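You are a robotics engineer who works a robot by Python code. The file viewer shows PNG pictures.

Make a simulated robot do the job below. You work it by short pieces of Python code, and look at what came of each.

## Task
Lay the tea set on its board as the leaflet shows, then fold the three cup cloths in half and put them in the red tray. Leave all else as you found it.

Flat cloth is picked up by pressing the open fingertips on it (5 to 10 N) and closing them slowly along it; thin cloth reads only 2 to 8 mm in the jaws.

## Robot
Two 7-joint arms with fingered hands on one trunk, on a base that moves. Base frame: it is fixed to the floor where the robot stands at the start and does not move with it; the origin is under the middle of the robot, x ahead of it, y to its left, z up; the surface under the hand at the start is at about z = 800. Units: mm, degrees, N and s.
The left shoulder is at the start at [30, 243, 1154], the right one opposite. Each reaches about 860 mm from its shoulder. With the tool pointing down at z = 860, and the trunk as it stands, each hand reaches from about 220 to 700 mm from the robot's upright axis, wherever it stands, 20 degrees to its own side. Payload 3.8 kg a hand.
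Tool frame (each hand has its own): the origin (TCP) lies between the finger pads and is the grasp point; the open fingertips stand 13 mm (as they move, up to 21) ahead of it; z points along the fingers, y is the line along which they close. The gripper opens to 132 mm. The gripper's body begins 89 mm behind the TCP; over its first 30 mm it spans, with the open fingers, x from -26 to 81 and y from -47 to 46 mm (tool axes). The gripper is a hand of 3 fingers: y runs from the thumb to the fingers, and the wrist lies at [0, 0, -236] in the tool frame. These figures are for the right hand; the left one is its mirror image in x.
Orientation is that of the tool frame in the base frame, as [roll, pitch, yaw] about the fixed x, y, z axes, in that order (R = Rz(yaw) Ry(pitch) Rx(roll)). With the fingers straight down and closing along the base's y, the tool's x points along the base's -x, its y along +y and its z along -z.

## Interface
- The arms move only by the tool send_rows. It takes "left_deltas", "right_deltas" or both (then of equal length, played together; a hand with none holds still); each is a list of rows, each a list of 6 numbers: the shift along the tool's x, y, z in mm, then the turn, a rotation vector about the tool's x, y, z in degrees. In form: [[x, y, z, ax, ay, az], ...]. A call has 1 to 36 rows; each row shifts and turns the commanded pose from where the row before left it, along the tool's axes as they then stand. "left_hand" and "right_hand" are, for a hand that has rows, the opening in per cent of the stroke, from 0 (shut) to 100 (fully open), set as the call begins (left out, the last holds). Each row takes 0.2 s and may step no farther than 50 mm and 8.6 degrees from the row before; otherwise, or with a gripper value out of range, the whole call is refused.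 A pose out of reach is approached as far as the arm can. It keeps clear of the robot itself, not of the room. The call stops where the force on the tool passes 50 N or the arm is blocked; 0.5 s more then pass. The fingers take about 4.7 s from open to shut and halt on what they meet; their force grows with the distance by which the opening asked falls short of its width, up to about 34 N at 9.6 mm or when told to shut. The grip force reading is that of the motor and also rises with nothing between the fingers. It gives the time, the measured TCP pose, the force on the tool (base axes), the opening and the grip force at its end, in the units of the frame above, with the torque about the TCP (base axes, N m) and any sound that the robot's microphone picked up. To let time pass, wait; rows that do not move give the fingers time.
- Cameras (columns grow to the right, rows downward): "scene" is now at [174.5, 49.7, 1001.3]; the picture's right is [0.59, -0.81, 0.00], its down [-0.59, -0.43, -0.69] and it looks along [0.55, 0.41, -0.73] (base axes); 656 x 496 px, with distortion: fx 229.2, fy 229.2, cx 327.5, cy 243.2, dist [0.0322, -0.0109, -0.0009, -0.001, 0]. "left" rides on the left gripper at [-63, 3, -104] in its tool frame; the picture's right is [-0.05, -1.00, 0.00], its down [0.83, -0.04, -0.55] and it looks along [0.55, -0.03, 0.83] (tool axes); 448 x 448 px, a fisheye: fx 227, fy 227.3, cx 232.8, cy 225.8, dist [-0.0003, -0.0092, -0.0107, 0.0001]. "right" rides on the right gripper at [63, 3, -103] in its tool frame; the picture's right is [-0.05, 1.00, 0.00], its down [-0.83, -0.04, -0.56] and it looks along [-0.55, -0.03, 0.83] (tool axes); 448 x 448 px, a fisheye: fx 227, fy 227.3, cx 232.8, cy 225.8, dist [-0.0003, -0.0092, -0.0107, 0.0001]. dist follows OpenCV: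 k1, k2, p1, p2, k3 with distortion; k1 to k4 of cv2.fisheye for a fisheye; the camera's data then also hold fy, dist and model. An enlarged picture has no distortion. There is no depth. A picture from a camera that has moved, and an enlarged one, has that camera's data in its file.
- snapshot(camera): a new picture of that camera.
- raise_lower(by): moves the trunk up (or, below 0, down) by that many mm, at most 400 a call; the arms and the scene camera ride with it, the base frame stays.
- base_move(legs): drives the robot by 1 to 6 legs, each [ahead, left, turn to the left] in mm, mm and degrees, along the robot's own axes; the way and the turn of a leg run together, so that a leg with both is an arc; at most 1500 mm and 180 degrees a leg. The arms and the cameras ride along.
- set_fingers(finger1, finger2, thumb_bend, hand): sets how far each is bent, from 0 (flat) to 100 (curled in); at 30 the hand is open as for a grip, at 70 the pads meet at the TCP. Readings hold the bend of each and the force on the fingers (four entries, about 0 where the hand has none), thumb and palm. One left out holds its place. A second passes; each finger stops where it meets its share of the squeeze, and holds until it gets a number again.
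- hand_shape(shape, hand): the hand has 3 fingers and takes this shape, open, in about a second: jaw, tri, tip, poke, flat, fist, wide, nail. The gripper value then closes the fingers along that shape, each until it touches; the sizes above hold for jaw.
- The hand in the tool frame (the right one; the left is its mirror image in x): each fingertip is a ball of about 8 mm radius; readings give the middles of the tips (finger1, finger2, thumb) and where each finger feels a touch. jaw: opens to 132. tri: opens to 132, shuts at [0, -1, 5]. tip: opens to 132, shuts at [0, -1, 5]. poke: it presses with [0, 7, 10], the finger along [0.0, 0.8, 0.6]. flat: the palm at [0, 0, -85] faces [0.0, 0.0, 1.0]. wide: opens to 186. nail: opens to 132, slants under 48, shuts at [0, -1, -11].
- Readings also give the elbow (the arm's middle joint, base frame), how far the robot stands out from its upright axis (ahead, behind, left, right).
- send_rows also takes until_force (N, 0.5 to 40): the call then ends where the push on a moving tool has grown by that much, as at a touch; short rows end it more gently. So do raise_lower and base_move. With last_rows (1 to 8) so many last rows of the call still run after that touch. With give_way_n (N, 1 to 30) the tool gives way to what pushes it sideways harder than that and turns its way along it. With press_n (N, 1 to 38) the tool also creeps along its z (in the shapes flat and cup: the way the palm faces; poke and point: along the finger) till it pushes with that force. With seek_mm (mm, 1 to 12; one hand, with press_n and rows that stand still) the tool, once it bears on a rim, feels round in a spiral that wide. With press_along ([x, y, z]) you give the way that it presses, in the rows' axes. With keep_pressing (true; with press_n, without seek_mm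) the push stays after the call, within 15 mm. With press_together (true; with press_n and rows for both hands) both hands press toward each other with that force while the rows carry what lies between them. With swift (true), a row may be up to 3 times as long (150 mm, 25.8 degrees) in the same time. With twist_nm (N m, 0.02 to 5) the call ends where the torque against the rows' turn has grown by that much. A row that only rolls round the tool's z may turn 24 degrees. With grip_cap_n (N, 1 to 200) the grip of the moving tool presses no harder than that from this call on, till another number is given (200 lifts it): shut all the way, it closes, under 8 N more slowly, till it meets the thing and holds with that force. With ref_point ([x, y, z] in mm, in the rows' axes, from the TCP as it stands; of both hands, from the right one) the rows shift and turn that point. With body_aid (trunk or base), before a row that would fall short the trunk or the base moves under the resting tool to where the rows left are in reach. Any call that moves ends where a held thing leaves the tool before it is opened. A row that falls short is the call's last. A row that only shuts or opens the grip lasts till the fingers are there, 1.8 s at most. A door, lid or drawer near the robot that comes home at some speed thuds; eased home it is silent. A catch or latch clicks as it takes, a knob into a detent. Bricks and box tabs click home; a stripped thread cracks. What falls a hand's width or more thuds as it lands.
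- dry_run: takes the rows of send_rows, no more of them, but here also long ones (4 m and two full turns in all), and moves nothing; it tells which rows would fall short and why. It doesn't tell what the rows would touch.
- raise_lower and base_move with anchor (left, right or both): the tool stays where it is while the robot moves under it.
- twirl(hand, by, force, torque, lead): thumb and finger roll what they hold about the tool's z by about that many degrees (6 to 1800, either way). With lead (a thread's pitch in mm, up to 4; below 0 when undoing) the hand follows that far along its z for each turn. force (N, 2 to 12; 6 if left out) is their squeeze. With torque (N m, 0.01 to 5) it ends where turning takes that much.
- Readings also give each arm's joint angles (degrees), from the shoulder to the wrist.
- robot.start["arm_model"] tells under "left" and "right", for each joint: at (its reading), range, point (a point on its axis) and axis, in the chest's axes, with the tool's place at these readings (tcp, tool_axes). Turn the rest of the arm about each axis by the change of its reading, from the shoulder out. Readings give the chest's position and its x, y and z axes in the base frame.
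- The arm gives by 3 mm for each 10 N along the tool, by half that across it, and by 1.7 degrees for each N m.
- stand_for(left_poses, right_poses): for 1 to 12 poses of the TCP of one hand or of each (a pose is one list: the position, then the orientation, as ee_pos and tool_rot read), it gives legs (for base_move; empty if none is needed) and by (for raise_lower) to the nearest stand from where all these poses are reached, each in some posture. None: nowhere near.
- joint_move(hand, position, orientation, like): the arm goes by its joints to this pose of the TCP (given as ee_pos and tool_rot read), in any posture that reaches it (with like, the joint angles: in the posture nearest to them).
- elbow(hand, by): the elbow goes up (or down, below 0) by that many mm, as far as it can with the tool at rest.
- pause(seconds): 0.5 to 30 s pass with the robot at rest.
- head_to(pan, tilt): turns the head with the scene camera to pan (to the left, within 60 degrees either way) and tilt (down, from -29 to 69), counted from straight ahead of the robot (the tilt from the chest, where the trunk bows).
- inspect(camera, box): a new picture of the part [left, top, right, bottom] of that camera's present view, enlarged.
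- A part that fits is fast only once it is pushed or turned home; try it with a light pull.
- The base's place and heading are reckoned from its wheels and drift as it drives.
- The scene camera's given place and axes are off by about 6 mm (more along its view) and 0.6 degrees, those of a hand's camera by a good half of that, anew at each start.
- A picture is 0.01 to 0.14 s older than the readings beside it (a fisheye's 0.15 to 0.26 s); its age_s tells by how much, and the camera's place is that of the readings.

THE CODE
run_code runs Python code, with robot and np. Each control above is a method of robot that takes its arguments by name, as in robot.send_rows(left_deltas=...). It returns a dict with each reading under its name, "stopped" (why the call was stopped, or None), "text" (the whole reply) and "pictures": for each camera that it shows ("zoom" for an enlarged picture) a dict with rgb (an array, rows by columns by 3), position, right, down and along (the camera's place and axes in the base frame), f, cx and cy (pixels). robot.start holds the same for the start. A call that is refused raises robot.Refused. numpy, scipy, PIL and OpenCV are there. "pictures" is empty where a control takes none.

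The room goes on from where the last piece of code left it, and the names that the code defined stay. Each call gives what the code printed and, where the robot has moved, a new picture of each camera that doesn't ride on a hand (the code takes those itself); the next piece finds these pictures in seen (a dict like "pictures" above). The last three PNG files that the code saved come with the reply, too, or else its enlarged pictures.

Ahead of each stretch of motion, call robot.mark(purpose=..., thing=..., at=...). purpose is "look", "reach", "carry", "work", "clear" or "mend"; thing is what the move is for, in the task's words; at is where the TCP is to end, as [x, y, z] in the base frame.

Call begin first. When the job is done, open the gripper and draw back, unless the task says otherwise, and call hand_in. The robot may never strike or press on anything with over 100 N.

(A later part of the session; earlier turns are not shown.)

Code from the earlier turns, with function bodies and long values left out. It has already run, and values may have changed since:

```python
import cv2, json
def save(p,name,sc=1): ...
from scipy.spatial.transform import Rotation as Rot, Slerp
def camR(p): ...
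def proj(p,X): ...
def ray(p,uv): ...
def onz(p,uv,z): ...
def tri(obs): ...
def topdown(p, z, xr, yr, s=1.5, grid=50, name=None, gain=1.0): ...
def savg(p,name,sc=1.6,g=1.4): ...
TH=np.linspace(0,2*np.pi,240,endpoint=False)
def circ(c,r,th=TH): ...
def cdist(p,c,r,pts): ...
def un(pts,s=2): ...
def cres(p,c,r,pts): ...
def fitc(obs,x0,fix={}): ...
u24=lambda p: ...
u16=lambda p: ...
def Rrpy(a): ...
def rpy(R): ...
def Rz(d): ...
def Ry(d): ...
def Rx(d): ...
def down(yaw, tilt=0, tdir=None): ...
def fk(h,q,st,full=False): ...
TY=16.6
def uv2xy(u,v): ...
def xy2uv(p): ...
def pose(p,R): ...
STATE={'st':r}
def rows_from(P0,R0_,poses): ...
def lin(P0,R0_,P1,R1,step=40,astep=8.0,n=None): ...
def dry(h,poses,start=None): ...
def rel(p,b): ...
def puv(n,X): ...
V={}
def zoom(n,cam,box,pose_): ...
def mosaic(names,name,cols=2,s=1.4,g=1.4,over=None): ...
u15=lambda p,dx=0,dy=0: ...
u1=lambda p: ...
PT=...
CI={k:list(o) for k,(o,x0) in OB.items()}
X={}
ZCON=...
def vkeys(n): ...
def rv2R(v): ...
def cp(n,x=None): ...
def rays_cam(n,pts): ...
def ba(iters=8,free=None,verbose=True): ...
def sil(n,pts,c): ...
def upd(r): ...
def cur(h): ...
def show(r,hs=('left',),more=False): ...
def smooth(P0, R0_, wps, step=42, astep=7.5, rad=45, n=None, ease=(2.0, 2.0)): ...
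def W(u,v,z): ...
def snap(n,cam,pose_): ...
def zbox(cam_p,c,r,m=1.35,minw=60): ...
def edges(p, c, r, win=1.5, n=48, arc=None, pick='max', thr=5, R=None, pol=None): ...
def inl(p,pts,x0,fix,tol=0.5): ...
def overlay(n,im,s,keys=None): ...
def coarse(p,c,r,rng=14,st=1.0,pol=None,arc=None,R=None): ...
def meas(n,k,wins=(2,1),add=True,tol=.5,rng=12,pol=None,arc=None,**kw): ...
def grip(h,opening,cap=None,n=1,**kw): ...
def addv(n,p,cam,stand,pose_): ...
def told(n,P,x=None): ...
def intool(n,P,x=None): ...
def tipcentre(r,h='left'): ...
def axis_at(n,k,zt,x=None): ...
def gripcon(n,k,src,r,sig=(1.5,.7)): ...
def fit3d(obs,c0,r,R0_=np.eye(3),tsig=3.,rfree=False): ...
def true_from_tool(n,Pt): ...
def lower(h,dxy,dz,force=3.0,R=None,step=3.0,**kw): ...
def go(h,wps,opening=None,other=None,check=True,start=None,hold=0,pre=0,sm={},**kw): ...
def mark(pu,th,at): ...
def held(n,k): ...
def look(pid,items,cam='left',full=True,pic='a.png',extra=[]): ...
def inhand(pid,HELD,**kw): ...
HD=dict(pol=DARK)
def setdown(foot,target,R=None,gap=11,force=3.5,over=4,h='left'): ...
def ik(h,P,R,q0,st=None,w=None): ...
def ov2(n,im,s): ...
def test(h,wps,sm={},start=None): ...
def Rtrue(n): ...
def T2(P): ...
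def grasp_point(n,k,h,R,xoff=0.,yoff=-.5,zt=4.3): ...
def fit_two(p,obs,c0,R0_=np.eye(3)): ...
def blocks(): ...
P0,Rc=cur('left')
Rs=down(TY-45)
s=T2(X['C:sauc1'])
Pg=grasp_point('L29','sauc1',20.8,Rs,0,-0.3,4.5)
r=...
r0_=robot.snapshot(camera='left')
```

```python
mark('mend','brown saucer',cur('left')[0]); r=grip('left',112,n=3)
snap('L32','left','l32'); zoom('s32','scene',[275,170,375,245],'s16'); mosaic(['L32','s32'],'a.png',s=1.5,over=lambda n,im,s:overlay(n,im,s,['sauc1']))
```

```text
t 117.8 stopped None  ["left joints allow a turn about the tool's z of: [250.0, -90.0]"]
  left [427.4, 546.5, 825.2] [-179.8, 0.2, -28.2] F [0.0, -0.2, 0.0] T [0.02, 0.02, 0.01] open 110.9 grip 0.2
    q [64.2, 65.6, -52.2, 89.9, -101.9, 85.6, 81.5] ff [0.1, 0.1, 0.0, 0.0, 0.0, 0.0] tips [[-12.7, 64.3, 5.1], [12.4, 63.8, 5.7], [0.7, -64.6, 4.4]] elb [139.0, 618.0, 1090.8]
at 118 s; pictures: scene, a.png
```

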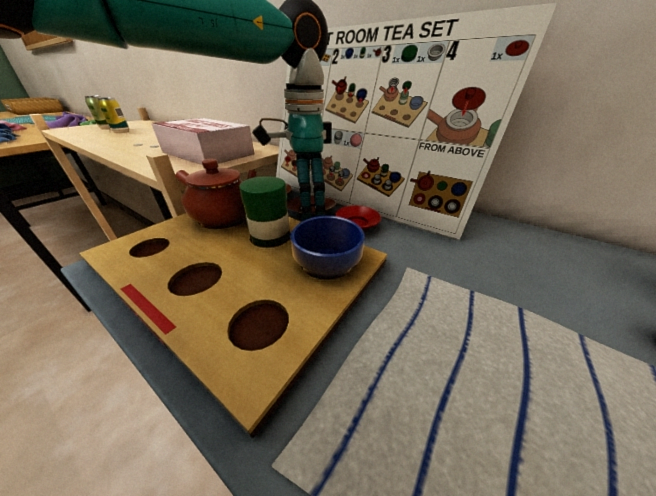

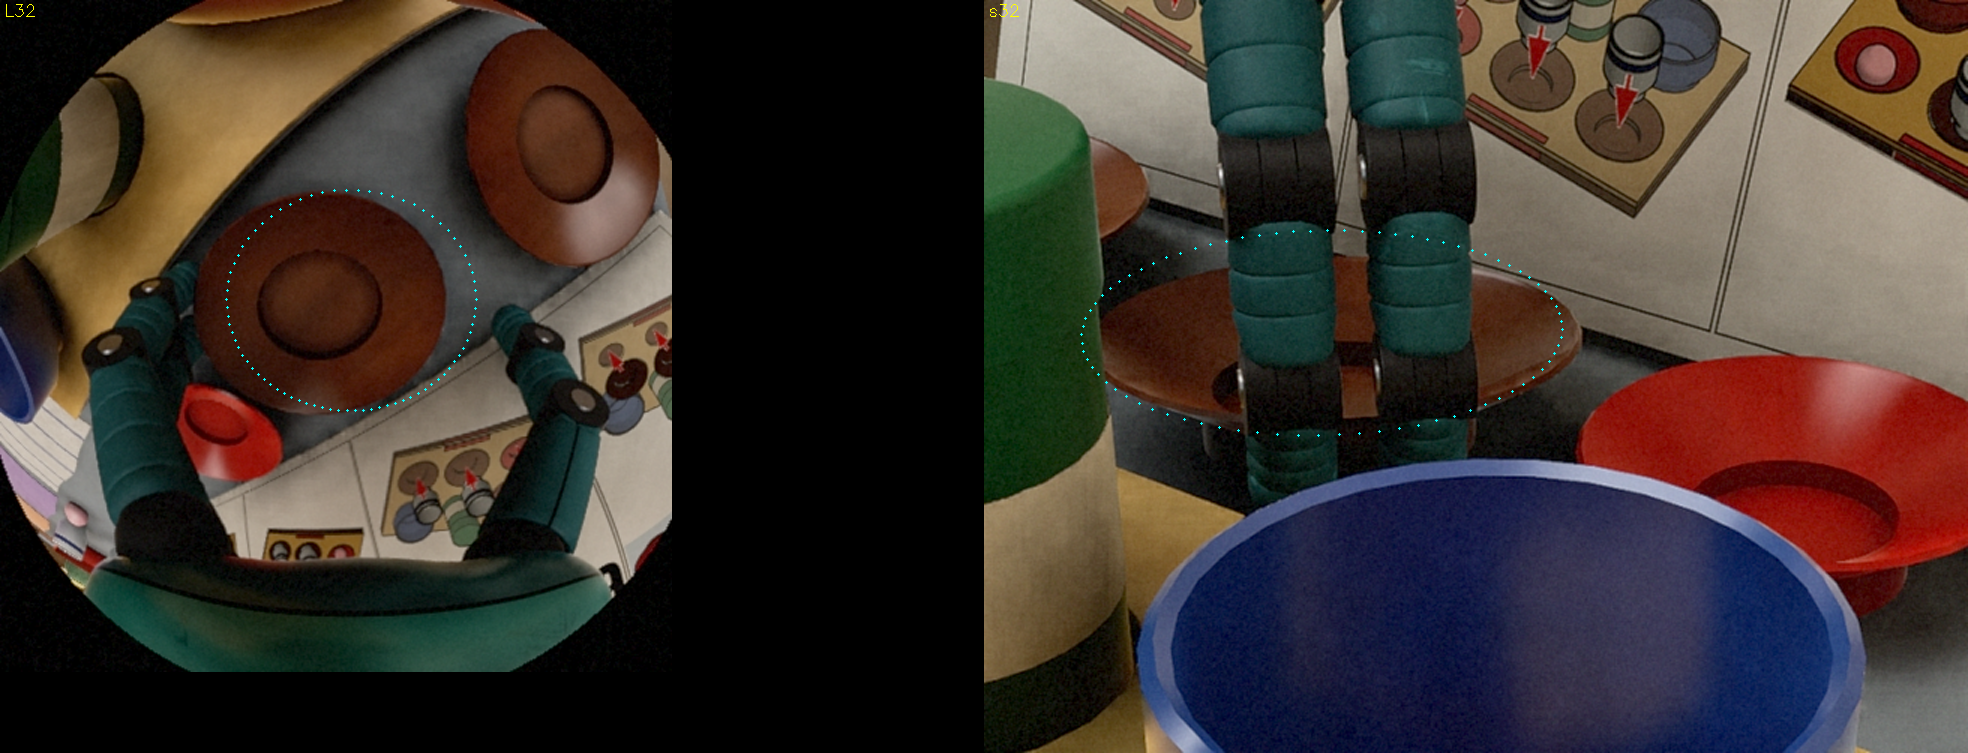

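```python
X['A:l32']=X['A:l30'].copy()
zoom('l32_s','left',[115,110,335,290],'l32'); p=cp('l32_s'); c=X['C:sauc1'].copy(); c[2]+=2
c[:3]=coarse(p,c,c[3],16,pol=(-.3,.5,1)); pts=edges(p,c,c[3],win=3,pol=(-.3,.5,1))
so=un(np.array([(1104,368),(1160,402),(1220,416),(1500,401),(1560,368),(1581,335),(1540,290),(1490,270),(1200,272),(1130,303)])-[984,0],1.5)
c1,R1_,tl,e=fit3d([(p,pts),(cp('s32'),so)],c,47.7,tsig=20); print(c1,tl,e,'tool',intool('L32',c1))
print([xy2uv(true_from_tool('L32',np.array(t))).round(0) for t in STATE['st']['left_fingertips']], xy2uv(X['P:bBR']),xy2uv(X['P:bBL']),xy2uv(c1))
```

```text
[423.7 532.7 822.9] [-4.9  3.7] 1.92 tool [ 1.6 11.2  1.3]
[array([511., 362.]), array([529., 345.]), array([611., 444.])] [500.1 208.2] [500.  548.1] [558.3 389.5]
at 118 s; pictures: 336_zoom.png
```

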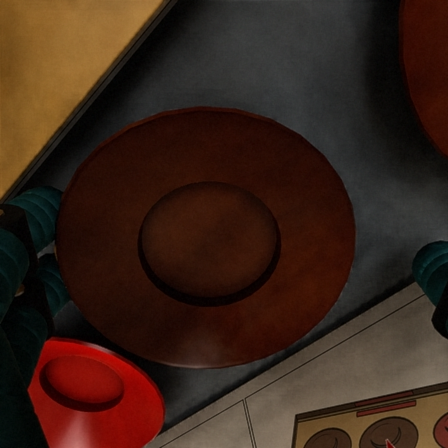

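```python
P0,Rc=cur('left'); Pg=P0+Rc@np.array([2.0,0,6.5])
r=go('left',[(Pg,Rc)],sm=dict(step=4,ease=(1,1)))
r=grip('left',72,cap=7,n=4); print(r.get('left_touch'))
snap('L33','left','l33'); zoom('s33','scene',[275,170,375,245],'s16'); mosaic(['L33','s33'],'a.png',s=1.5,over=lambda n,im,s:overlay(n,im,s,['sauc1']))
```

```text
t 118.7 stopped None  ["left joints allow a turn about the tool's z of: [250.0, -90.0]"]
  left [428.8, 545.4, 818.7] [-179.8, 0.2, -28.2] F [0.2, 0.1, 0.1] T [-0.01, 0.03, 0.01] open 110.9 grip 0.1
    q [64.0, 64.9, -52.6, 89.3, -102.5, 85.1, 81.4] ff [0.1, 0.0, 0.0, 0.0, 0.0, 0.1] tips [[-12.7, 64.3, 5.1], [12.4, 63.8, 5.7], [0.7, -64.6, 4.4]] elb [140.9, 616.0, 1088.0]
    err [-0.4 -0.2  0. ] 3 rows
t 121.0 stopped None  ["left joints allow a turn about the tool's z of: [250.0, -90.0]"]
  left [428.9, 545.3, 818.8] [-179.8, 0.2, -28.2] F [0.2, -0.1, 0.4] T [0.01, 0.03, 0.01] open 73.1 grip 4.7
    q [64.0, 64.9, -52.6, 89.3, -102.5, 85.1, 81.4] ff [2.0, 2.7, 0.0, 0.1, 4.7, 0.1] tips [[-11.7, 41.1, 5.1], [12.0, 40.7, 4.6], [0.4, -51.2, 5.3]] elb [140.9, 616.0, 1088.0]
[[-9.4, 45.0, -14.3], [9.5, 46.1, -14.4], [1.0, -45.9, -0.2]]
at 121 s; pictures: scene, a.png
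```

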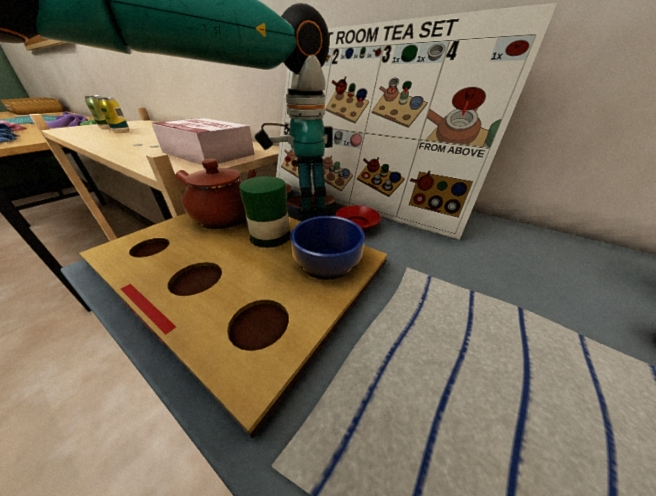

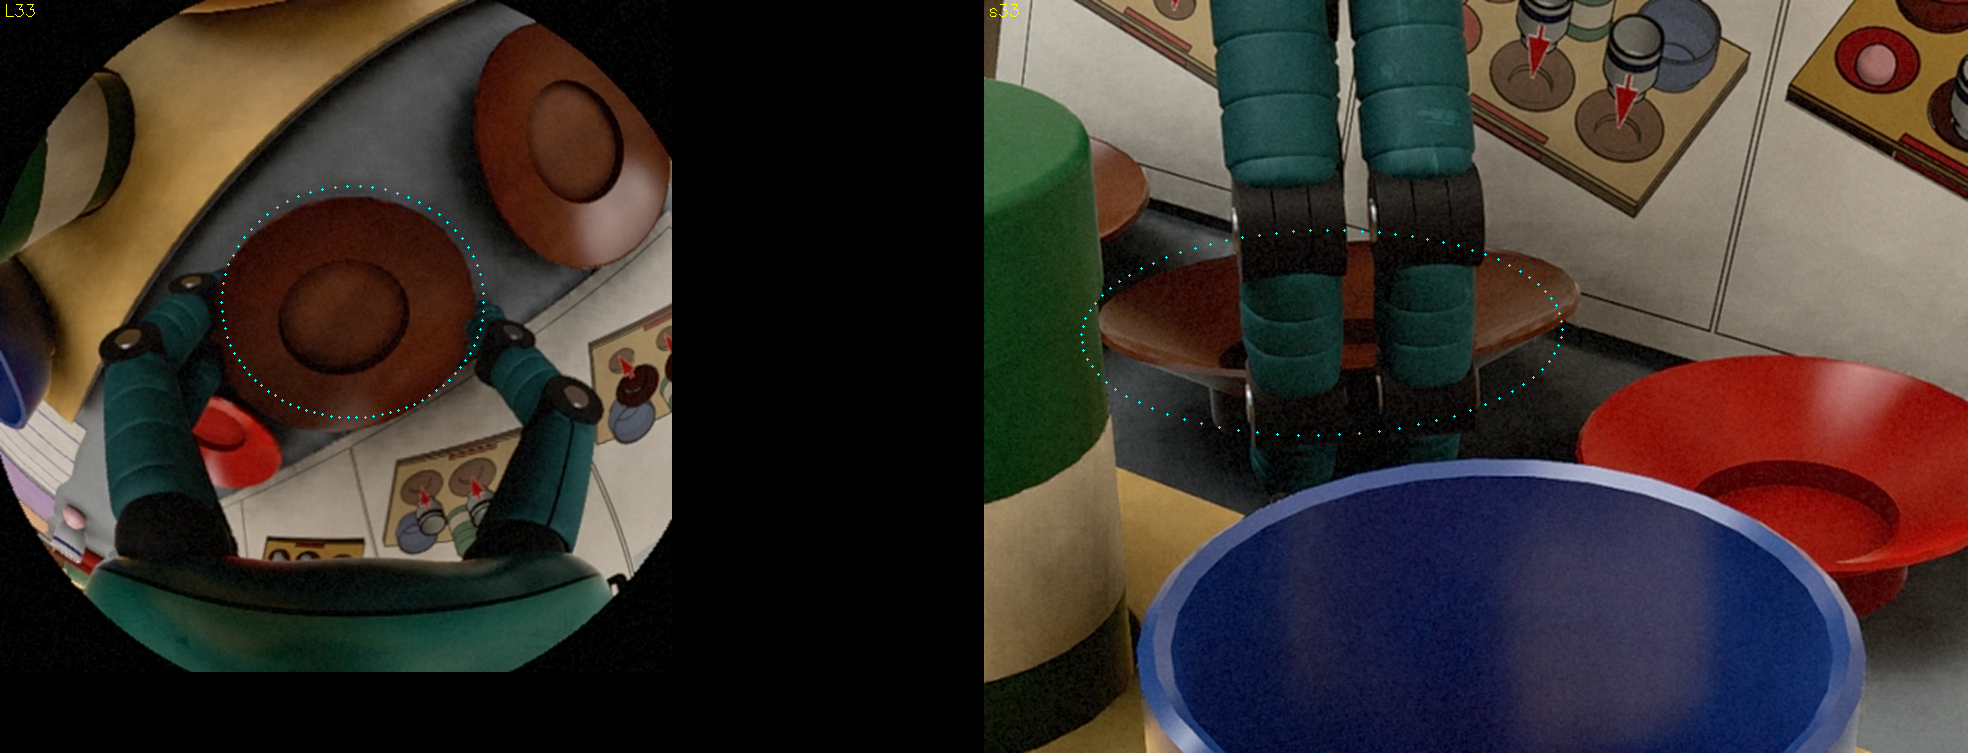

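```python
def heldfit(pid,rim_t,axis_t,rr,hh,pol,scene=None,win=2.5,rin=None):
    N=pid.upper()
    if N not in V: snap(N,'left',pid)
    c0=true_from_tool(N,np.array(rim_t,float)); ax=true_from_tool(N,np.array(rim_t)+axis_t)-c0; ax/=np.linalg.norm(ax); R0_=Rot.align_vectors([ax],[[0,0,1]])[0].as_matrix()
    n=pid+'_held'; zoom(n,V[N]['cam'],zbox(cp(N),c0,rr+8,m=1.05),pid); p=cp(n)
    c0=coarse(p,c0,rr,6,pol=pol,R=R0_)
    for w in (win,1.2):
        pts=edges(p,c0,rr,win=w,pol=pol,R=R0_,n=72); obs=[(p,pts)]
        if scene is not None: obs.append(scene)
        c0,R0_,tl,e=fit3d(obs,c0,rr,R0_,tsig=4)
    Rt=Rtrue(N)@V[N]['tool'][1]; a=Rt.T@R0_[:,2]; rim=intool(N,c0)
    print('held: rim',rim,'axis',(a*100).round(1),'tilt',round(float(np.degrees(np.arccos(abs(R0_[2,2])))),1),'err',e,len(pts))
    def ov(n_,im,s):
        th=TH[::3]; Q=c0+np.stack([rr*np.cos(th),rr*np.sin(th),0*th],1)@R0_.T
        for q in proj(cp(n_),Q): cv2.circle(im,tuple(((q+.5)*s-.5).round().astype(int)),1,(0,255,255),-1)
    return dict(rim=rim,foot=rim-a*hh,axis=a,r=rr,h=hh),ov
X['A:l33']=X['A:l30'].copy()
so=un(np.array([(1100,318),(1130,350),(1200,368),(1520,332),(1565,310),(1581,290),(1550,262),(1490,248),(1200,266),(1140,283)])-[984,0],1.5)
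HELD,ov=heldfit('l33',[1,0,-7.5],np.array([0,-.16,-1.]),47.7,21.3,(-.3,.5,1),scene=(cp('s33'),so))
mosaic(['l33_held','s33'],'a.png',s=1.3,over=ov); print(HELD)
P0,Rc=cur('left'); zfl=X['zB'][0]-6; hole=X['C:hFR']; Pq=T2(np.r_[hole[:2],X['zB'][0]+12])-Rc@HELD['foot']; print(Pq)
wp=[(P0+np.r_[uv2xy(-3,0),128],Rc),(np.r_[Pq[:2],945],Rc),(Pq,Rc)]
go('left',wp,hold=2,sm=dict(step=28,rad=36,ease=(4,4)),check='only')
```

```text
held: rim [ 1.3  0.8 -7.6] axis [ -3.  -18.2 -98.3] tilt 10.5 err 1.2 60
{'rim': array([ 1.3,  0.8, -7.6]), 'foot': array([ 2. ,  4.6, 13.3]), 'axis': array([-0. , -0.2, -1. ]), 'r': 47.7, 'h': 21.3}
[232.4 356.5 843.3]
NOT MOVED: left hand would fall short: row 16, 17 (row 16: joint 4, 6 at its end (1 is at the shoulder); short by 10.0 mm and 0.0 degrees; another posture of the arm reaches the last pose; with body_aid the robot looks for a place from which the rows are in reach)
left fingertips at the last pose, as now bent (base frame): [[202.0, 328.0, 839.0], [223.0, 316.0, 839.0], [256.0, 403.0, 839.0]]
at 121 s; pictures: scene, a.png
```

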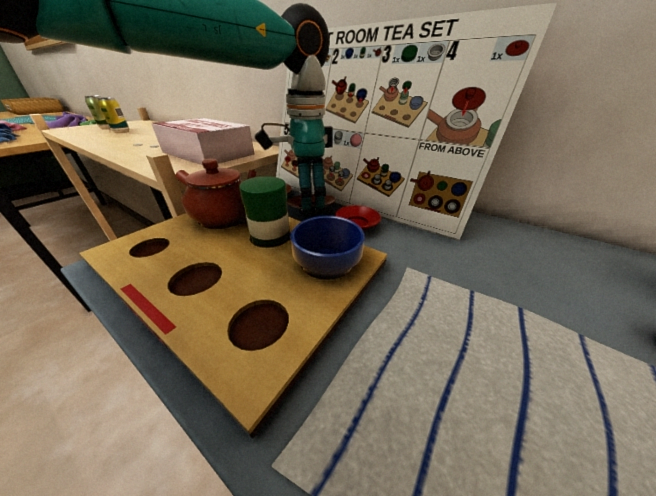

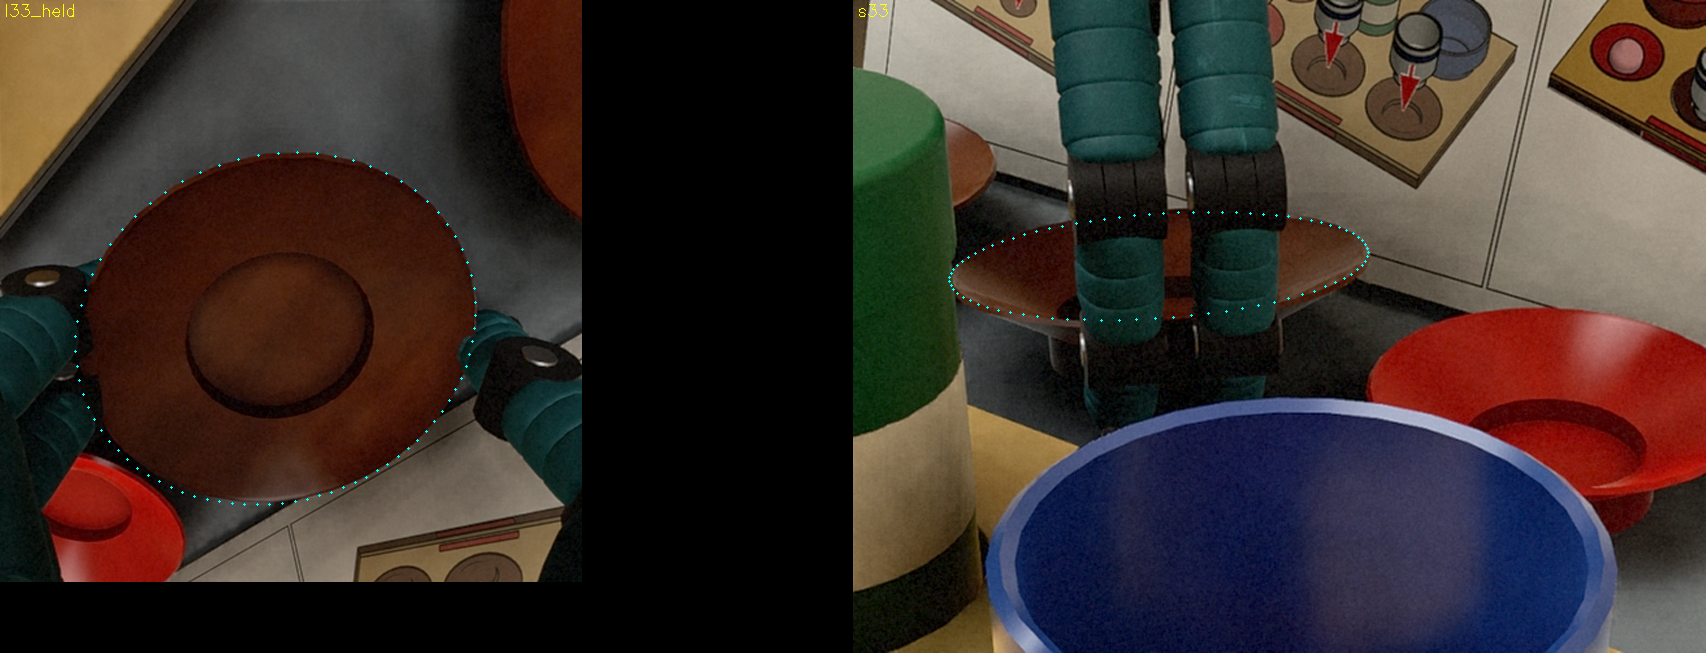

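```python
wp=[(P0+np.r_[uv2xy(0,-5),110],Rc),(W(500,305,940),Rc),(W(420,275,930),Rc),(np.r_[Pq[:2],892],Rc),(Pq,Rc)]
mark('carry','brown saucer',Pq+[0,0,-12])
r=go('left',wp,hold=2,sm=dict(step=28,rad=32,ease=(4,4)))
if r:
    print(r.get('left_touch')); snap('L34','left','l34'); zoom('s34','scene',[195,255,335,375],'s16'); mosaic(['L34','s34'],'a.png',s=1.5)
```

```text
NOT MOVED: left hand would fall short: row 16, 17 (row 16: joint 4, 6 at its end (1 is at the shoulder); short by 10.0 mm and 0.0 degrees; another posture of the arm reaches the last pose; with body_aid the robot looks for a place from which the rows are in reach)
left fingertips at the last pose, as now bent (base frame): [[201.0, 328.0, 839.0], [222.0, 316.0, 839.0], [256.0, 403.0, 839.0]]
at 121 s; pictures: scene
```

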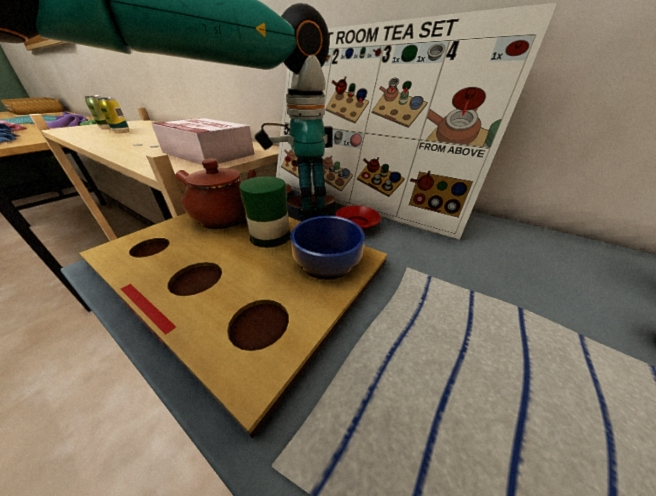

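```python
st=STATE['st']; print(st['chest position'],st['trunk travel left (down, up)'],st['robot x, y, heading'])
for k in ['hFR','hFM','hFL']:
    for z in (830,860,890,930):
        for du in (0,25):
            P=np.r_[T2(X['C:'+k])[:2]+uv2xy(du,0),z]; q,e=ik('left',P,Rc,np.array([45,85,-30,130,-90,90,90.])); print(k,z,du,q.round(0),round(e,1),end=' | ')
        print()
for du in (0,10,20,30):
    d=np.r_[uv2xy(du,0),0]
    print(du,test('left',[wp[0],wp[1],(wp[2][0]+d,Rc),(wp[3][0]+d,Rc),(Pq+d-[0,0,14],Rc)],sm=dict(step=28,rad=32,ease=(4,4))))
```

```text
[38.6, 88.3, 1157.9] [-453.0, 29.0] [35.4, 89.5, 16.3]
hFR 830 0 [  35.   50.  -33.  144. -120.  115.  121.] 0.3 | hFR 830 25 [  48.   60.  -45.  140. -114.  101.  125.] 0.0 | 
hFR 860 0 [  42.   53.  -33.  144. -110.  115.  126.] 6.8 | hFR 860 25 [  52.   62.  -44.  142. -107.  102.  128.] 0.0 | 
hFR 890 0 [  48.   55.  -32.  144. -101.  115.  130.] 11.0 | hFR 890 25 [  56.   64.  -42.  143. -101.  103.  130.] 0.0 | 
hFR 930 0 [ 56.  58. -30. 144. -90. 115. 135.] 13.3 | hFR 930 25 [ 63.  66. -40. 144. -91. 104. 133.] 0.0 | 
hFM 830 0 [  28.   88.  -33.  143. -108.   80.  109.] 0.0 | hFM 830 25 [  32.   85.  -34.  138. -107.   82.  107.] 0.0 | 
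hFM 860 0 [  17.   75.  -10.  144. -105.   98.  105.] 0.0 | hFM 860 25 [  34.   88.  -31.  140. -101.   83.  107.] 0.0 | 
hFM 890 0 [  19.   65.    0.  144. -101.  113.  104.] 3.3 | hFM 890 25 [ 37.  92. -29. 141. -95.  84. 107.] 0.0 | 
hFM 930 0 [ 24.  78.   0. 144. -89. 105. 108.] 4.9 | hFM 930 25 [ 41.  96. -25. 142. -86.  85. 107.] 0.0 | 
hFL 830 0 [ 29. 113. -49. 134. -97.  50.  87.] 0.0 | hFL 830 25 [ 28. 109. -44. 129. -95.  55.  85.] 0.0 | 
hFL 860 0 [ 35. 118. -52. 135. -90.  51.  84.] 0.0 | hFL 860 25 [ 34. 114. -46. 131. -89.  56.  83.] 0.0 | 
hFL 890 0 [ 41. 122. -54. 136. -84.  52.  80.] 0.0 | hFL 890 25 [ 39. 118. -48. 132. -83.  57.  80.] 0.0 | 
hFL 930 0 [ 49. 127. -55. 137. -76.  57.  75.] 0.0 | hFL 930 25 [  2.  75.  25. 130. -95. 108.  81.] 0.0 | 
0 (21, 'left hand would fall short: row 17 (row 17: joint 4, 6 at its end (1 is at the shoulder); short by 24.0 mm and 0.0 degrees; another posture of the arm')
10 (21, 'left hand would fall short: row 17 (row 17: joint 4, 6 at its end (1 is at the shoulder); short by 7.0 mm and 0.0 degrees; another posture of the arm ')
20 (20, 'every row is in reach')
30 (20, 'every row is in reach')
at 121 s; pictures: scene
```

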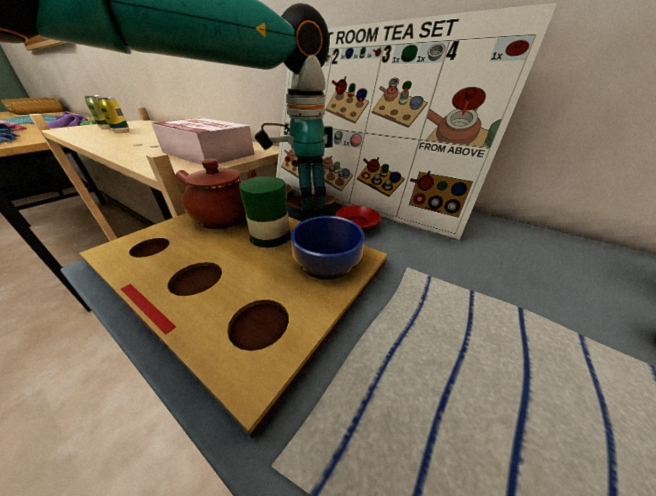

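```python
r=go('left',[(P0+np.r_[uv2xy(0,-4),70],Rc),(W(560,365,940),Rc)],sm=dict(step=24,rad=30,ease=(4,2.5)))
print(r.get('left_touch'))
if r and not r['stopped'] and r['left_grasp_force']>3:
    r=upd(robot.base_move(legs=[[-38,0,0]])); show(r); print(r['robot x, y, heading'],xy2uv(r['robot x, y, heading']))
    STAND=3; X['B:3']=X['B:2'].copy()
    wp=[(W(430,280,932),Rc),(np.r_[Pq[:2],892],Rc),(Pq,Rc)]
    r=go('left',wp,hold=2,sm=dict(step=28,rad=32,ease=(3,4)))
    if r:
        print(r.get('left_touch')); snap('L34','left','l34'); snap('S34','scene','s34'); mosaic(['L34'],'a.png',s=2,cols=1)
```

```text
t 123.3 stopped None  ["left joints allow a turn about the tool's z of: [260.0, -80.0]"]
  left [431.5, 510.5, 940.0] [179.8, 0.2, -28.6] F [0.1, 0.0, -0.5] T [-0.01, 0.01, 0.0] open 73.1 grip 4.0
    q [74.4, 67.6, -48.1, 96.1, -94.3, 98.4, 88.2] ff [1.8, 2.6, 0.0, 0.0, 4.4, 0.0] tips [[-11.7, 41.1, 5.1], [12.0, 40.7, 4.6], [0.3, -51.1, 4.1]] elb [156.0, 617.0, 1136.0]
    err [-0.9  0.7  0. ] 9 rows
[[-8.9, 45.9, -13.6], [10.1, 46.1, -14.6], [1.2, -45.4, -0.3]]
t 124.7 stopped None  []
  left [397.1, 500.5, 939.2] [179.8, 0.2, -28.6] F [0.1, 0.0, -0.2] T [0.0, 0.01, 0.0] open 73.1 grip 4.0
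    q [74.5, 67.5, -48.1, 96.0, -94.3, 98.4, 88.2] ff [1.7, 2.6, 0.1, 0.0, 4.5, 0.0] tips [[-11.7, 41.1, 5.1], [12.0, 40.7, 4.6], [0.3, -51.1, 4.1]] elb [120.9, 607.1, 1136.1]
[-2.0, 79.1, 16.3] [20.7 76.4]
t 128.0 stopped None  ["left joints allow a turn about the tool's z of: [300.0, -50.0]"]
  left [231.4, 356.0, 843.5] [-179.9, 0.4, -28.1] F [-0.2, 0.2, -0.2] T [-0.03, -0.04, 0.01] open 73.1 grip 4.1
    q [58.0, 66.8, -54.0, 138.9, -107.7, 93.0, 126.7] ff [1.7, 2.6, 0.0, 0.0, 4.5, 0.0] tips [[-11.7, 41.1, 5.1], [12.0, 40.7, 4.6], [0.3, -51.1, 4.1]] elb [80.0, 611.9, 1075.0]
    err [-1.  -0.5  0.2] 16 rows
[[-8.4, 45.7, -13.3], [9.8, 45.6, -15.0], [1.3, -45.0, -0.4]]
at 128 s; pictures: scene, a.png
```

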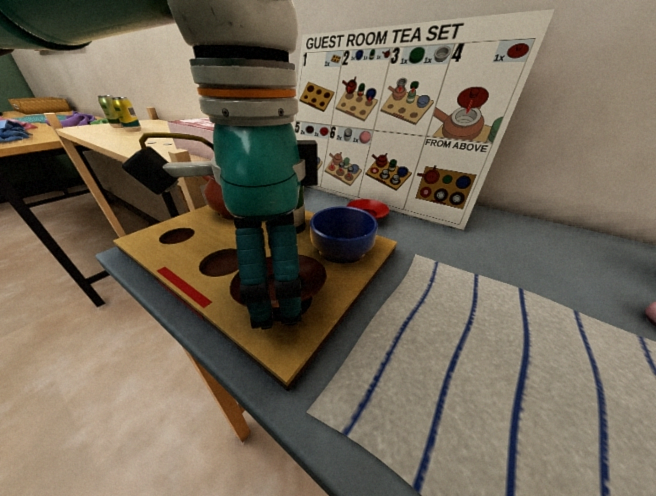

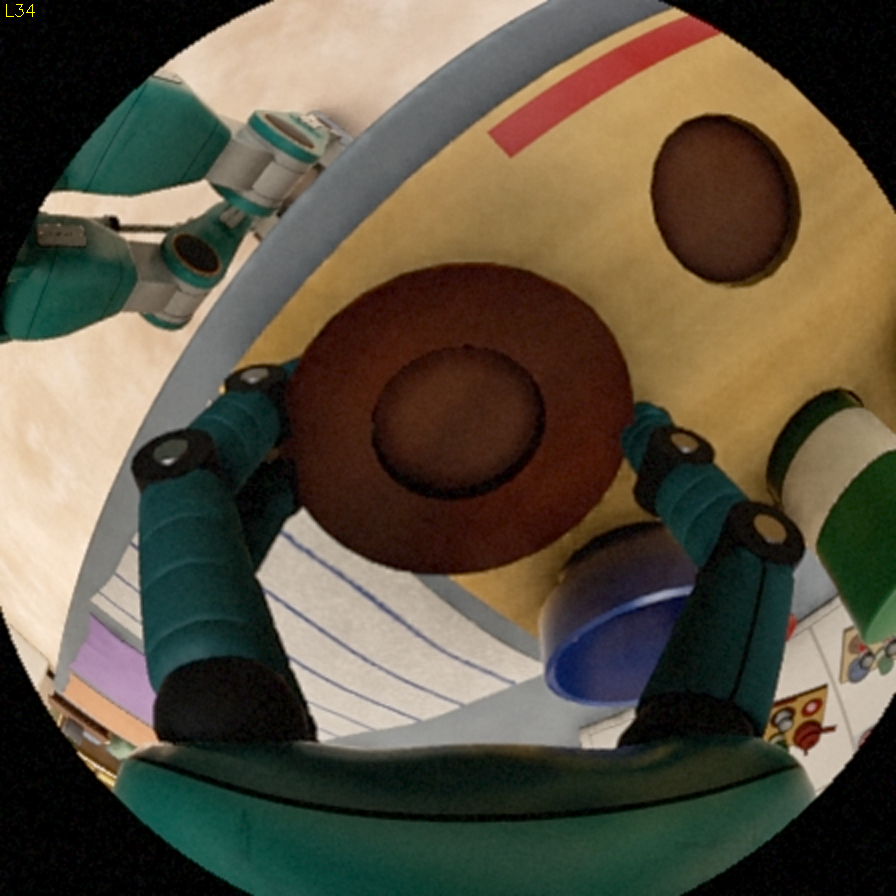

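```python
PT['rF']=[('l0_board',u24([(621,857)])),('s1_board',un([(419,570)])),('l1_board',u15([(283,1253)],0,672)),('L34',un([(511,157)]))]
PT['rN']=[('l0_board',u24([(623,870)])),('s1_board',un([(375,599)])),('l1_board',u15([(291,1265)],0,672)),('L34',un([(487,133)]))]
for k in ['rF','rN']: X['P:'+k]=tri([(cp(n),q) for n,q in PT[k][:3]])[0]; ZCON['P:'+k]=('zB',0.2)
PT['sFL'].append(('S34',u1([(306.5,412.5)]))); PT['sBL'].append(('S34',u1([(415,254.5)]))); PT['bBR'].append(('S34',u1([(397.5,241)])))
look('s34',{'hFL':HD},cam='scene',pic=None)
look('l34',{'hFM':HD},pic=None); print(X['B:3'])
zoom('s34z','scene',[205,235,345,345],'s34')
HELD,ov=heldfit('l34',HELD['rim'],HELD['axis'],47.7,21.3,(.5,1,.6))
f0=true_from_tool('L34',HELD['foot']); print(f0,X['C:hFR'])
mosaic(['l34_held','s34z'],'a.png',s=1.4,over=lambda n,im,s:(ov(n,im,s),overlay(n,im,s,['hFR'])))
```

```text
hFL s34_hFL 48 pts; shift [-0.  -2.2] free r 23.4 vs 23.5 rms 0.12
cost 238 last step 0.01 worst [(1.7, ('P', 'bBR', 'L23')), (1.5, ('P', 'pBL', 'L1')), (1.4, ('P', 'bBL', 'L0')), (1.3, ('C', 'bowl_foot', 's1_mid')), (1.3, ('E', 'grip', 'pot_in_g')), (1.2, ('C', 'pot_rim', 's2_pot'))]
A [ 0.4  0.3  0.1  0.   0.  -0. ] M [-4.2 -2.1  9.9  0.1  0.3 -0.5]
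hFM l34_hFM 46 pts; shift [0.1 0.1] free r 29.0 vs 28.9 rms 0.19
cost 238 last step 0.01 worst [(1.7, ('P', 'bBR', 'L23')), (1.5, ('P', 'pBL', 'L1')), (1.4, ('P', 'bBL', 'L0')), (1.3, ('C', 'bowl_foot', 's1_mid')), (1.3, ('E', 'grip', 'pot_in_g')), (1.2, ('C', 'pot_rim', 's2_pot'))]
A [-1.6 -1.1 -0.3 -0.1  0.1  0. ] M [-2.1 -0.2 -0.1 -0.1  0.2 -0.5]
[-0.4 -2.   0. ]
held: rim [ 1.4  1.  -6.4] axis [ -2.9 -15.9 -98.7] tilt 9.2 err 0.45 66
[228.8 348.2 828.6] [231.7 348.9 817.7  28.9]
at 128 s; pictures: a.png
```

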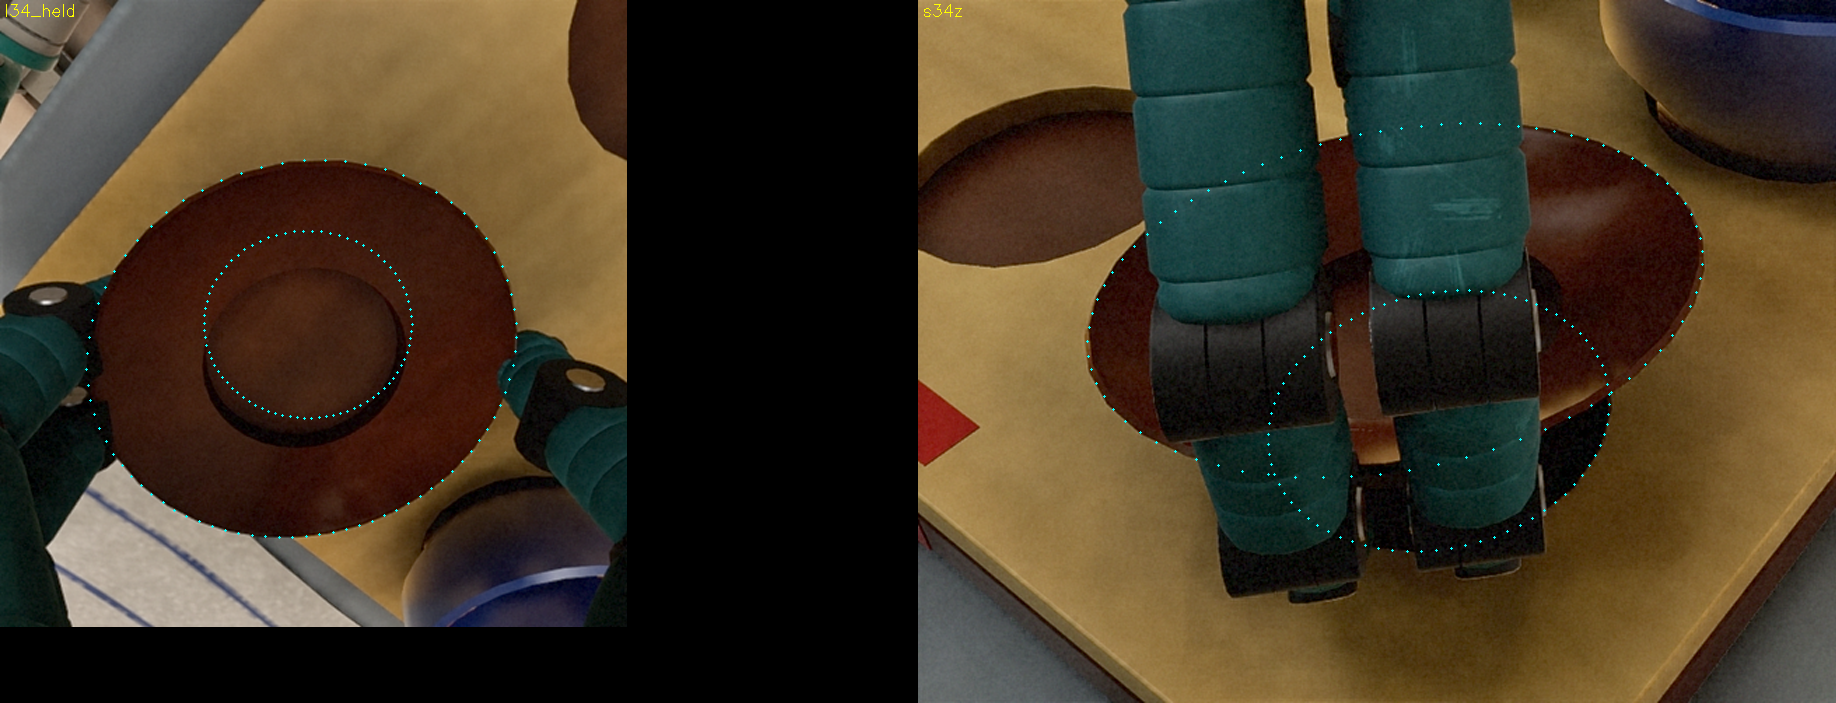

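```python
r=lower('left',[2.9,0.7],16,force=1.8,step=2.3); print(r.get('left_touch'))
savg(zoom('s35','scene',[205,245,345,355],'s34'),'a.png',1.4)
```

```text
t 129.8 stopped stopped in row 6 (left hand): the force on the tool changed by as much as was asked; the commanded pose now lies on the row's line, as far along as the tool got  ["left joints allow a turn about the tool's z of: [300.0, -50.0]", "stopped in row 6 (left hand): the force on the tool changed by as much as was asked; the commanded pose now lies on the row's line, as far along as the tool got"]
  left [234.0, 356.3, 833.4] [180.0, 0.4, -28.1] F [0.0, 0.4, 0.2] T [-0.07, 0.04, 0.0] open 73.1 grip 4.1
    q [57.1, 66.1, -54.8, 137.6, -109.4, 92.4, 125.9] ff [2.7, 3.1, 0.0, 0.0, 5.1, 0.1] tips [[-11.7, 41.1, 5.1], [12.0, 40.7, 4.6], [0.3, -51.1, 4.1]] elb [80.1, 611.1, 1069.1]
    went [  2.6   0.3 -10.1]
[[-8.4, 45.9, -14.3], [9.9, 47.3, -14.6], [1.1, -45.3, -0.4]]
at 130 s; pictures: scene, a.png
```

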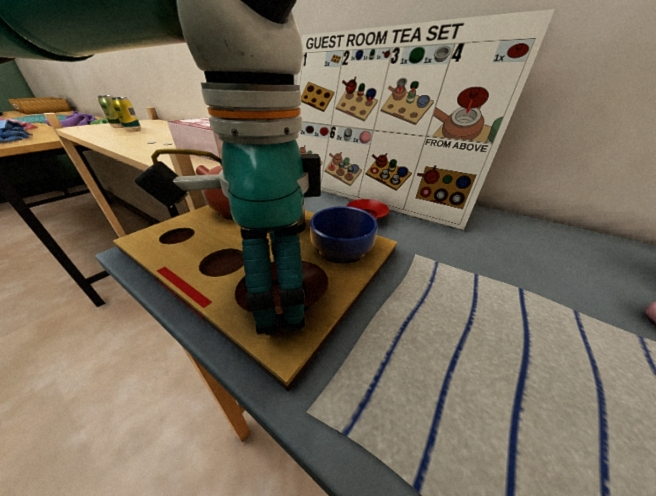

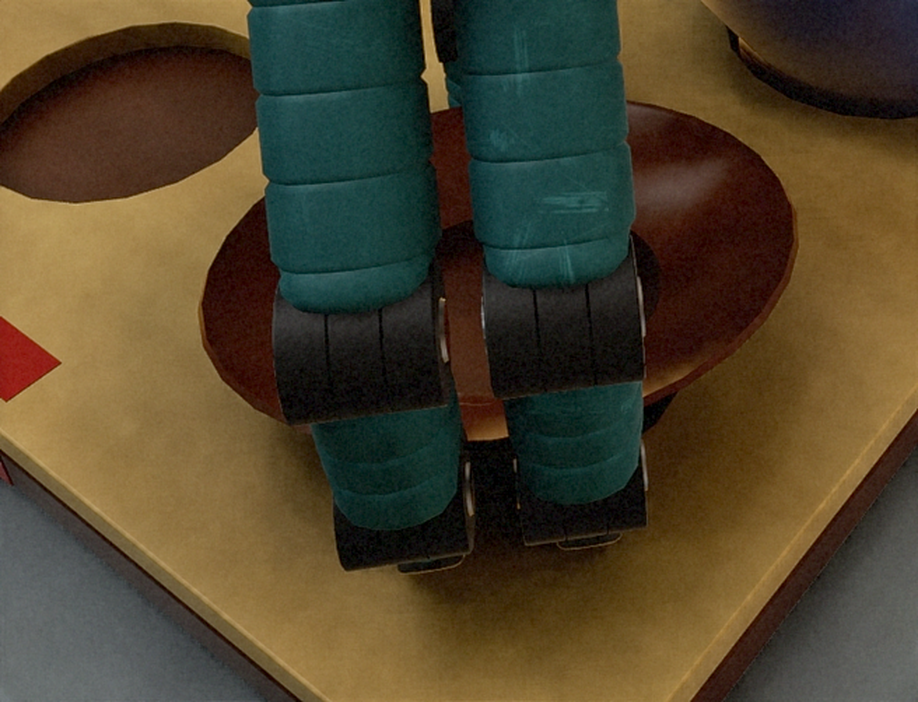

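```python
mark('clear','brown saucer',cur('left')[0]); r=grip('left',110,n=3)
X['A:l36']=X['A:l34'].copy()
look('l36',{'hFM':HD},pic=None,full=False)
hole=X['C:hFR']; c0=np.r_[hole[:2],X['zB'][0]-6+21.3]
H_,ov=heldfit('l36',intool('L36',c0),np.array([0,0,-1.]),47.7,21.3,(.5,1,.6)); print(true_from_tool('L36',H_['rim']),c0)
zoom('s36','scene',[205,245,345,355],'s34'); mosaic(['l36_held','s36'],'a.png',s=1.4,over=ov)
```

```text
t 131.8 stopped None  ["left joints allow a turn about the tool's z of: [300.0, -50.0]"]
  left [234.2, 356.3, 833.3] [-179.9, 0.4, -28.1] F [0.1, -0.1, -0.2] T [0.01, 0.01, 0.01] open 110.5 grip 0.1
    q [57.1, 66.1, -54.9, 137.7, -109.5, 92.4, 126.0] ff [0.0, 0.1, 0.0, 0.0, 0.0, 0.1] tips [[-11.7, 63.9, 6.5], [12.7, 63.3, 5.6], [-0.2, -64.8, 4.1]] elb [80.1, 611.1, 1069.1]
hFM l36_hFM 46 pts; shift [-0.   0.1] free r 28.9 vs 28.9 rms 0.2
cost 1 last step 0.0 worst [(0.4, ('prior', 'A:l36')), (0.1, ('C', 'hFM', 'l36_hFM'))]
A [-1.5 -1.1 -0.5 -0.1  0.1  0. ] M [-2.1 -0.2 -0.1 -0.1  0.2 -0.5]
held: rim [2.1 4.2 1.1] axis [  -1.4    0.4 -100. ] tilt 0.4 err 0.2 70
[231.9 348.6 831.7] [231.7 348.9 833.2]
at 132 s; pictures: scene, a.png
```

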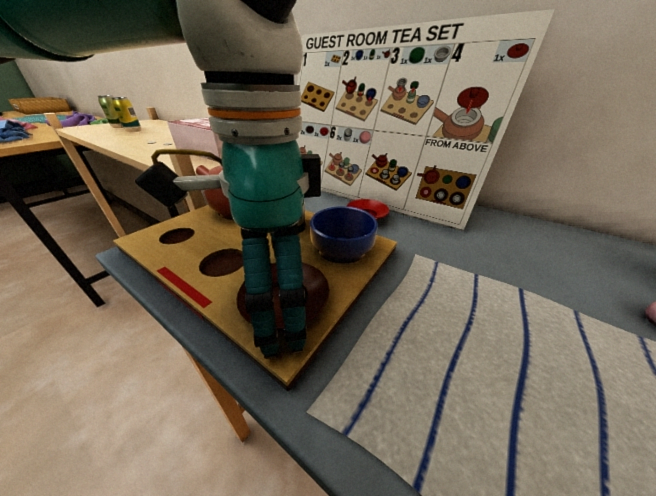

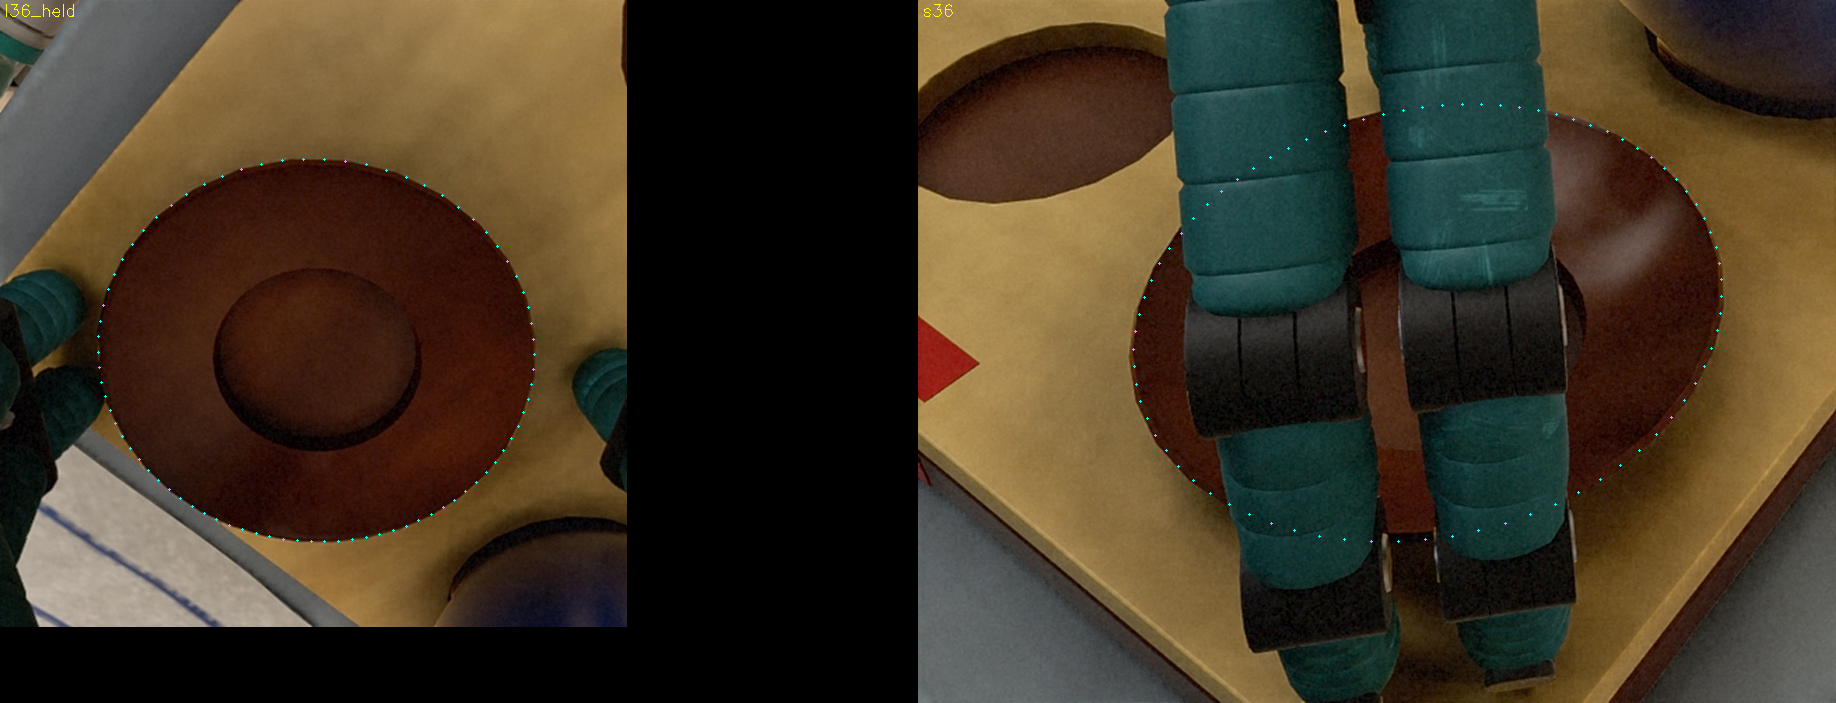

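```python
X['C:sFR']=np.r_[true_from_tool('L36',H_['rim']),47.7]
for k_ in ['sauc1']: CI[k_]=[o for o in CI[k_]]
P0,Rc=cur('left'); Rs=down(TY-27); s=T2(X['C:sauc2']); mark('reach','brown saucer',s+[0,0,-2])
r=go('left',[(P0+Rc@[1,2,-62],Rc),(W(430,285,935),Rc),(W(545,420,935),down(TY-33)),(np.r_[s[:2],915],Rs),(s+[0,0,40],Rs)],hold=2,sm=dict(rad=28,ease=(2.5,3),step=36))
look('l37',{'sauc2':dict(pol=(-.3,.5,1))},extra=['L37'])
```

```text
t 135.6 stopped None  ["left joints allow a turn about the tool's z of: [250.0, -90.0]"]
  left [397.1, 650.7, 861.1] [179.9, -0.1, -10.7] F [-0.2, -0.1, -0.5] T [0.01, -0.04, 0.0] open 110.5 grip 0.1
    q [66.3, 67.9, -47.2, 70.2, -99.1, 88.6, 77.4] ff [0.0, 0.1, 0.0, 0.1, 0.1, 0.0] tips [[-11.7, 63.9, 6.5], [12.7, 63.3, 5.6], [-0.2, -64.8, 4.1]] elb [99.9, 612.0, 1108.9]
    err [0.4 0.4 0.5] 19 rows
sauc2 l37_sauc2 45 pts; shift [-2.7  0.6] free r 47.6 vs 47.7 rms 0.11
cost 242 last step 0.01 worst [(1.7, ('P', 'bBR', 'L23')), (1.5, ('P', 'pBL', 'L1')), (1.4, ('P', 'bBL', 'L0')), (1.3, ('C', 'bowl_foot', 's1_mid')), (1.3, ('E', 'grip', 'pot_in_g')), (1.2, ('C', 'pot_rim', 's2_pot'))]
A [ 1.9 -0.1  0.1  0.  -0.1  0. ] M [-2.2 -0.2 -0.  -0.1  0.2 -0.5]
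at 136 s; pictures: scene, a.png
```

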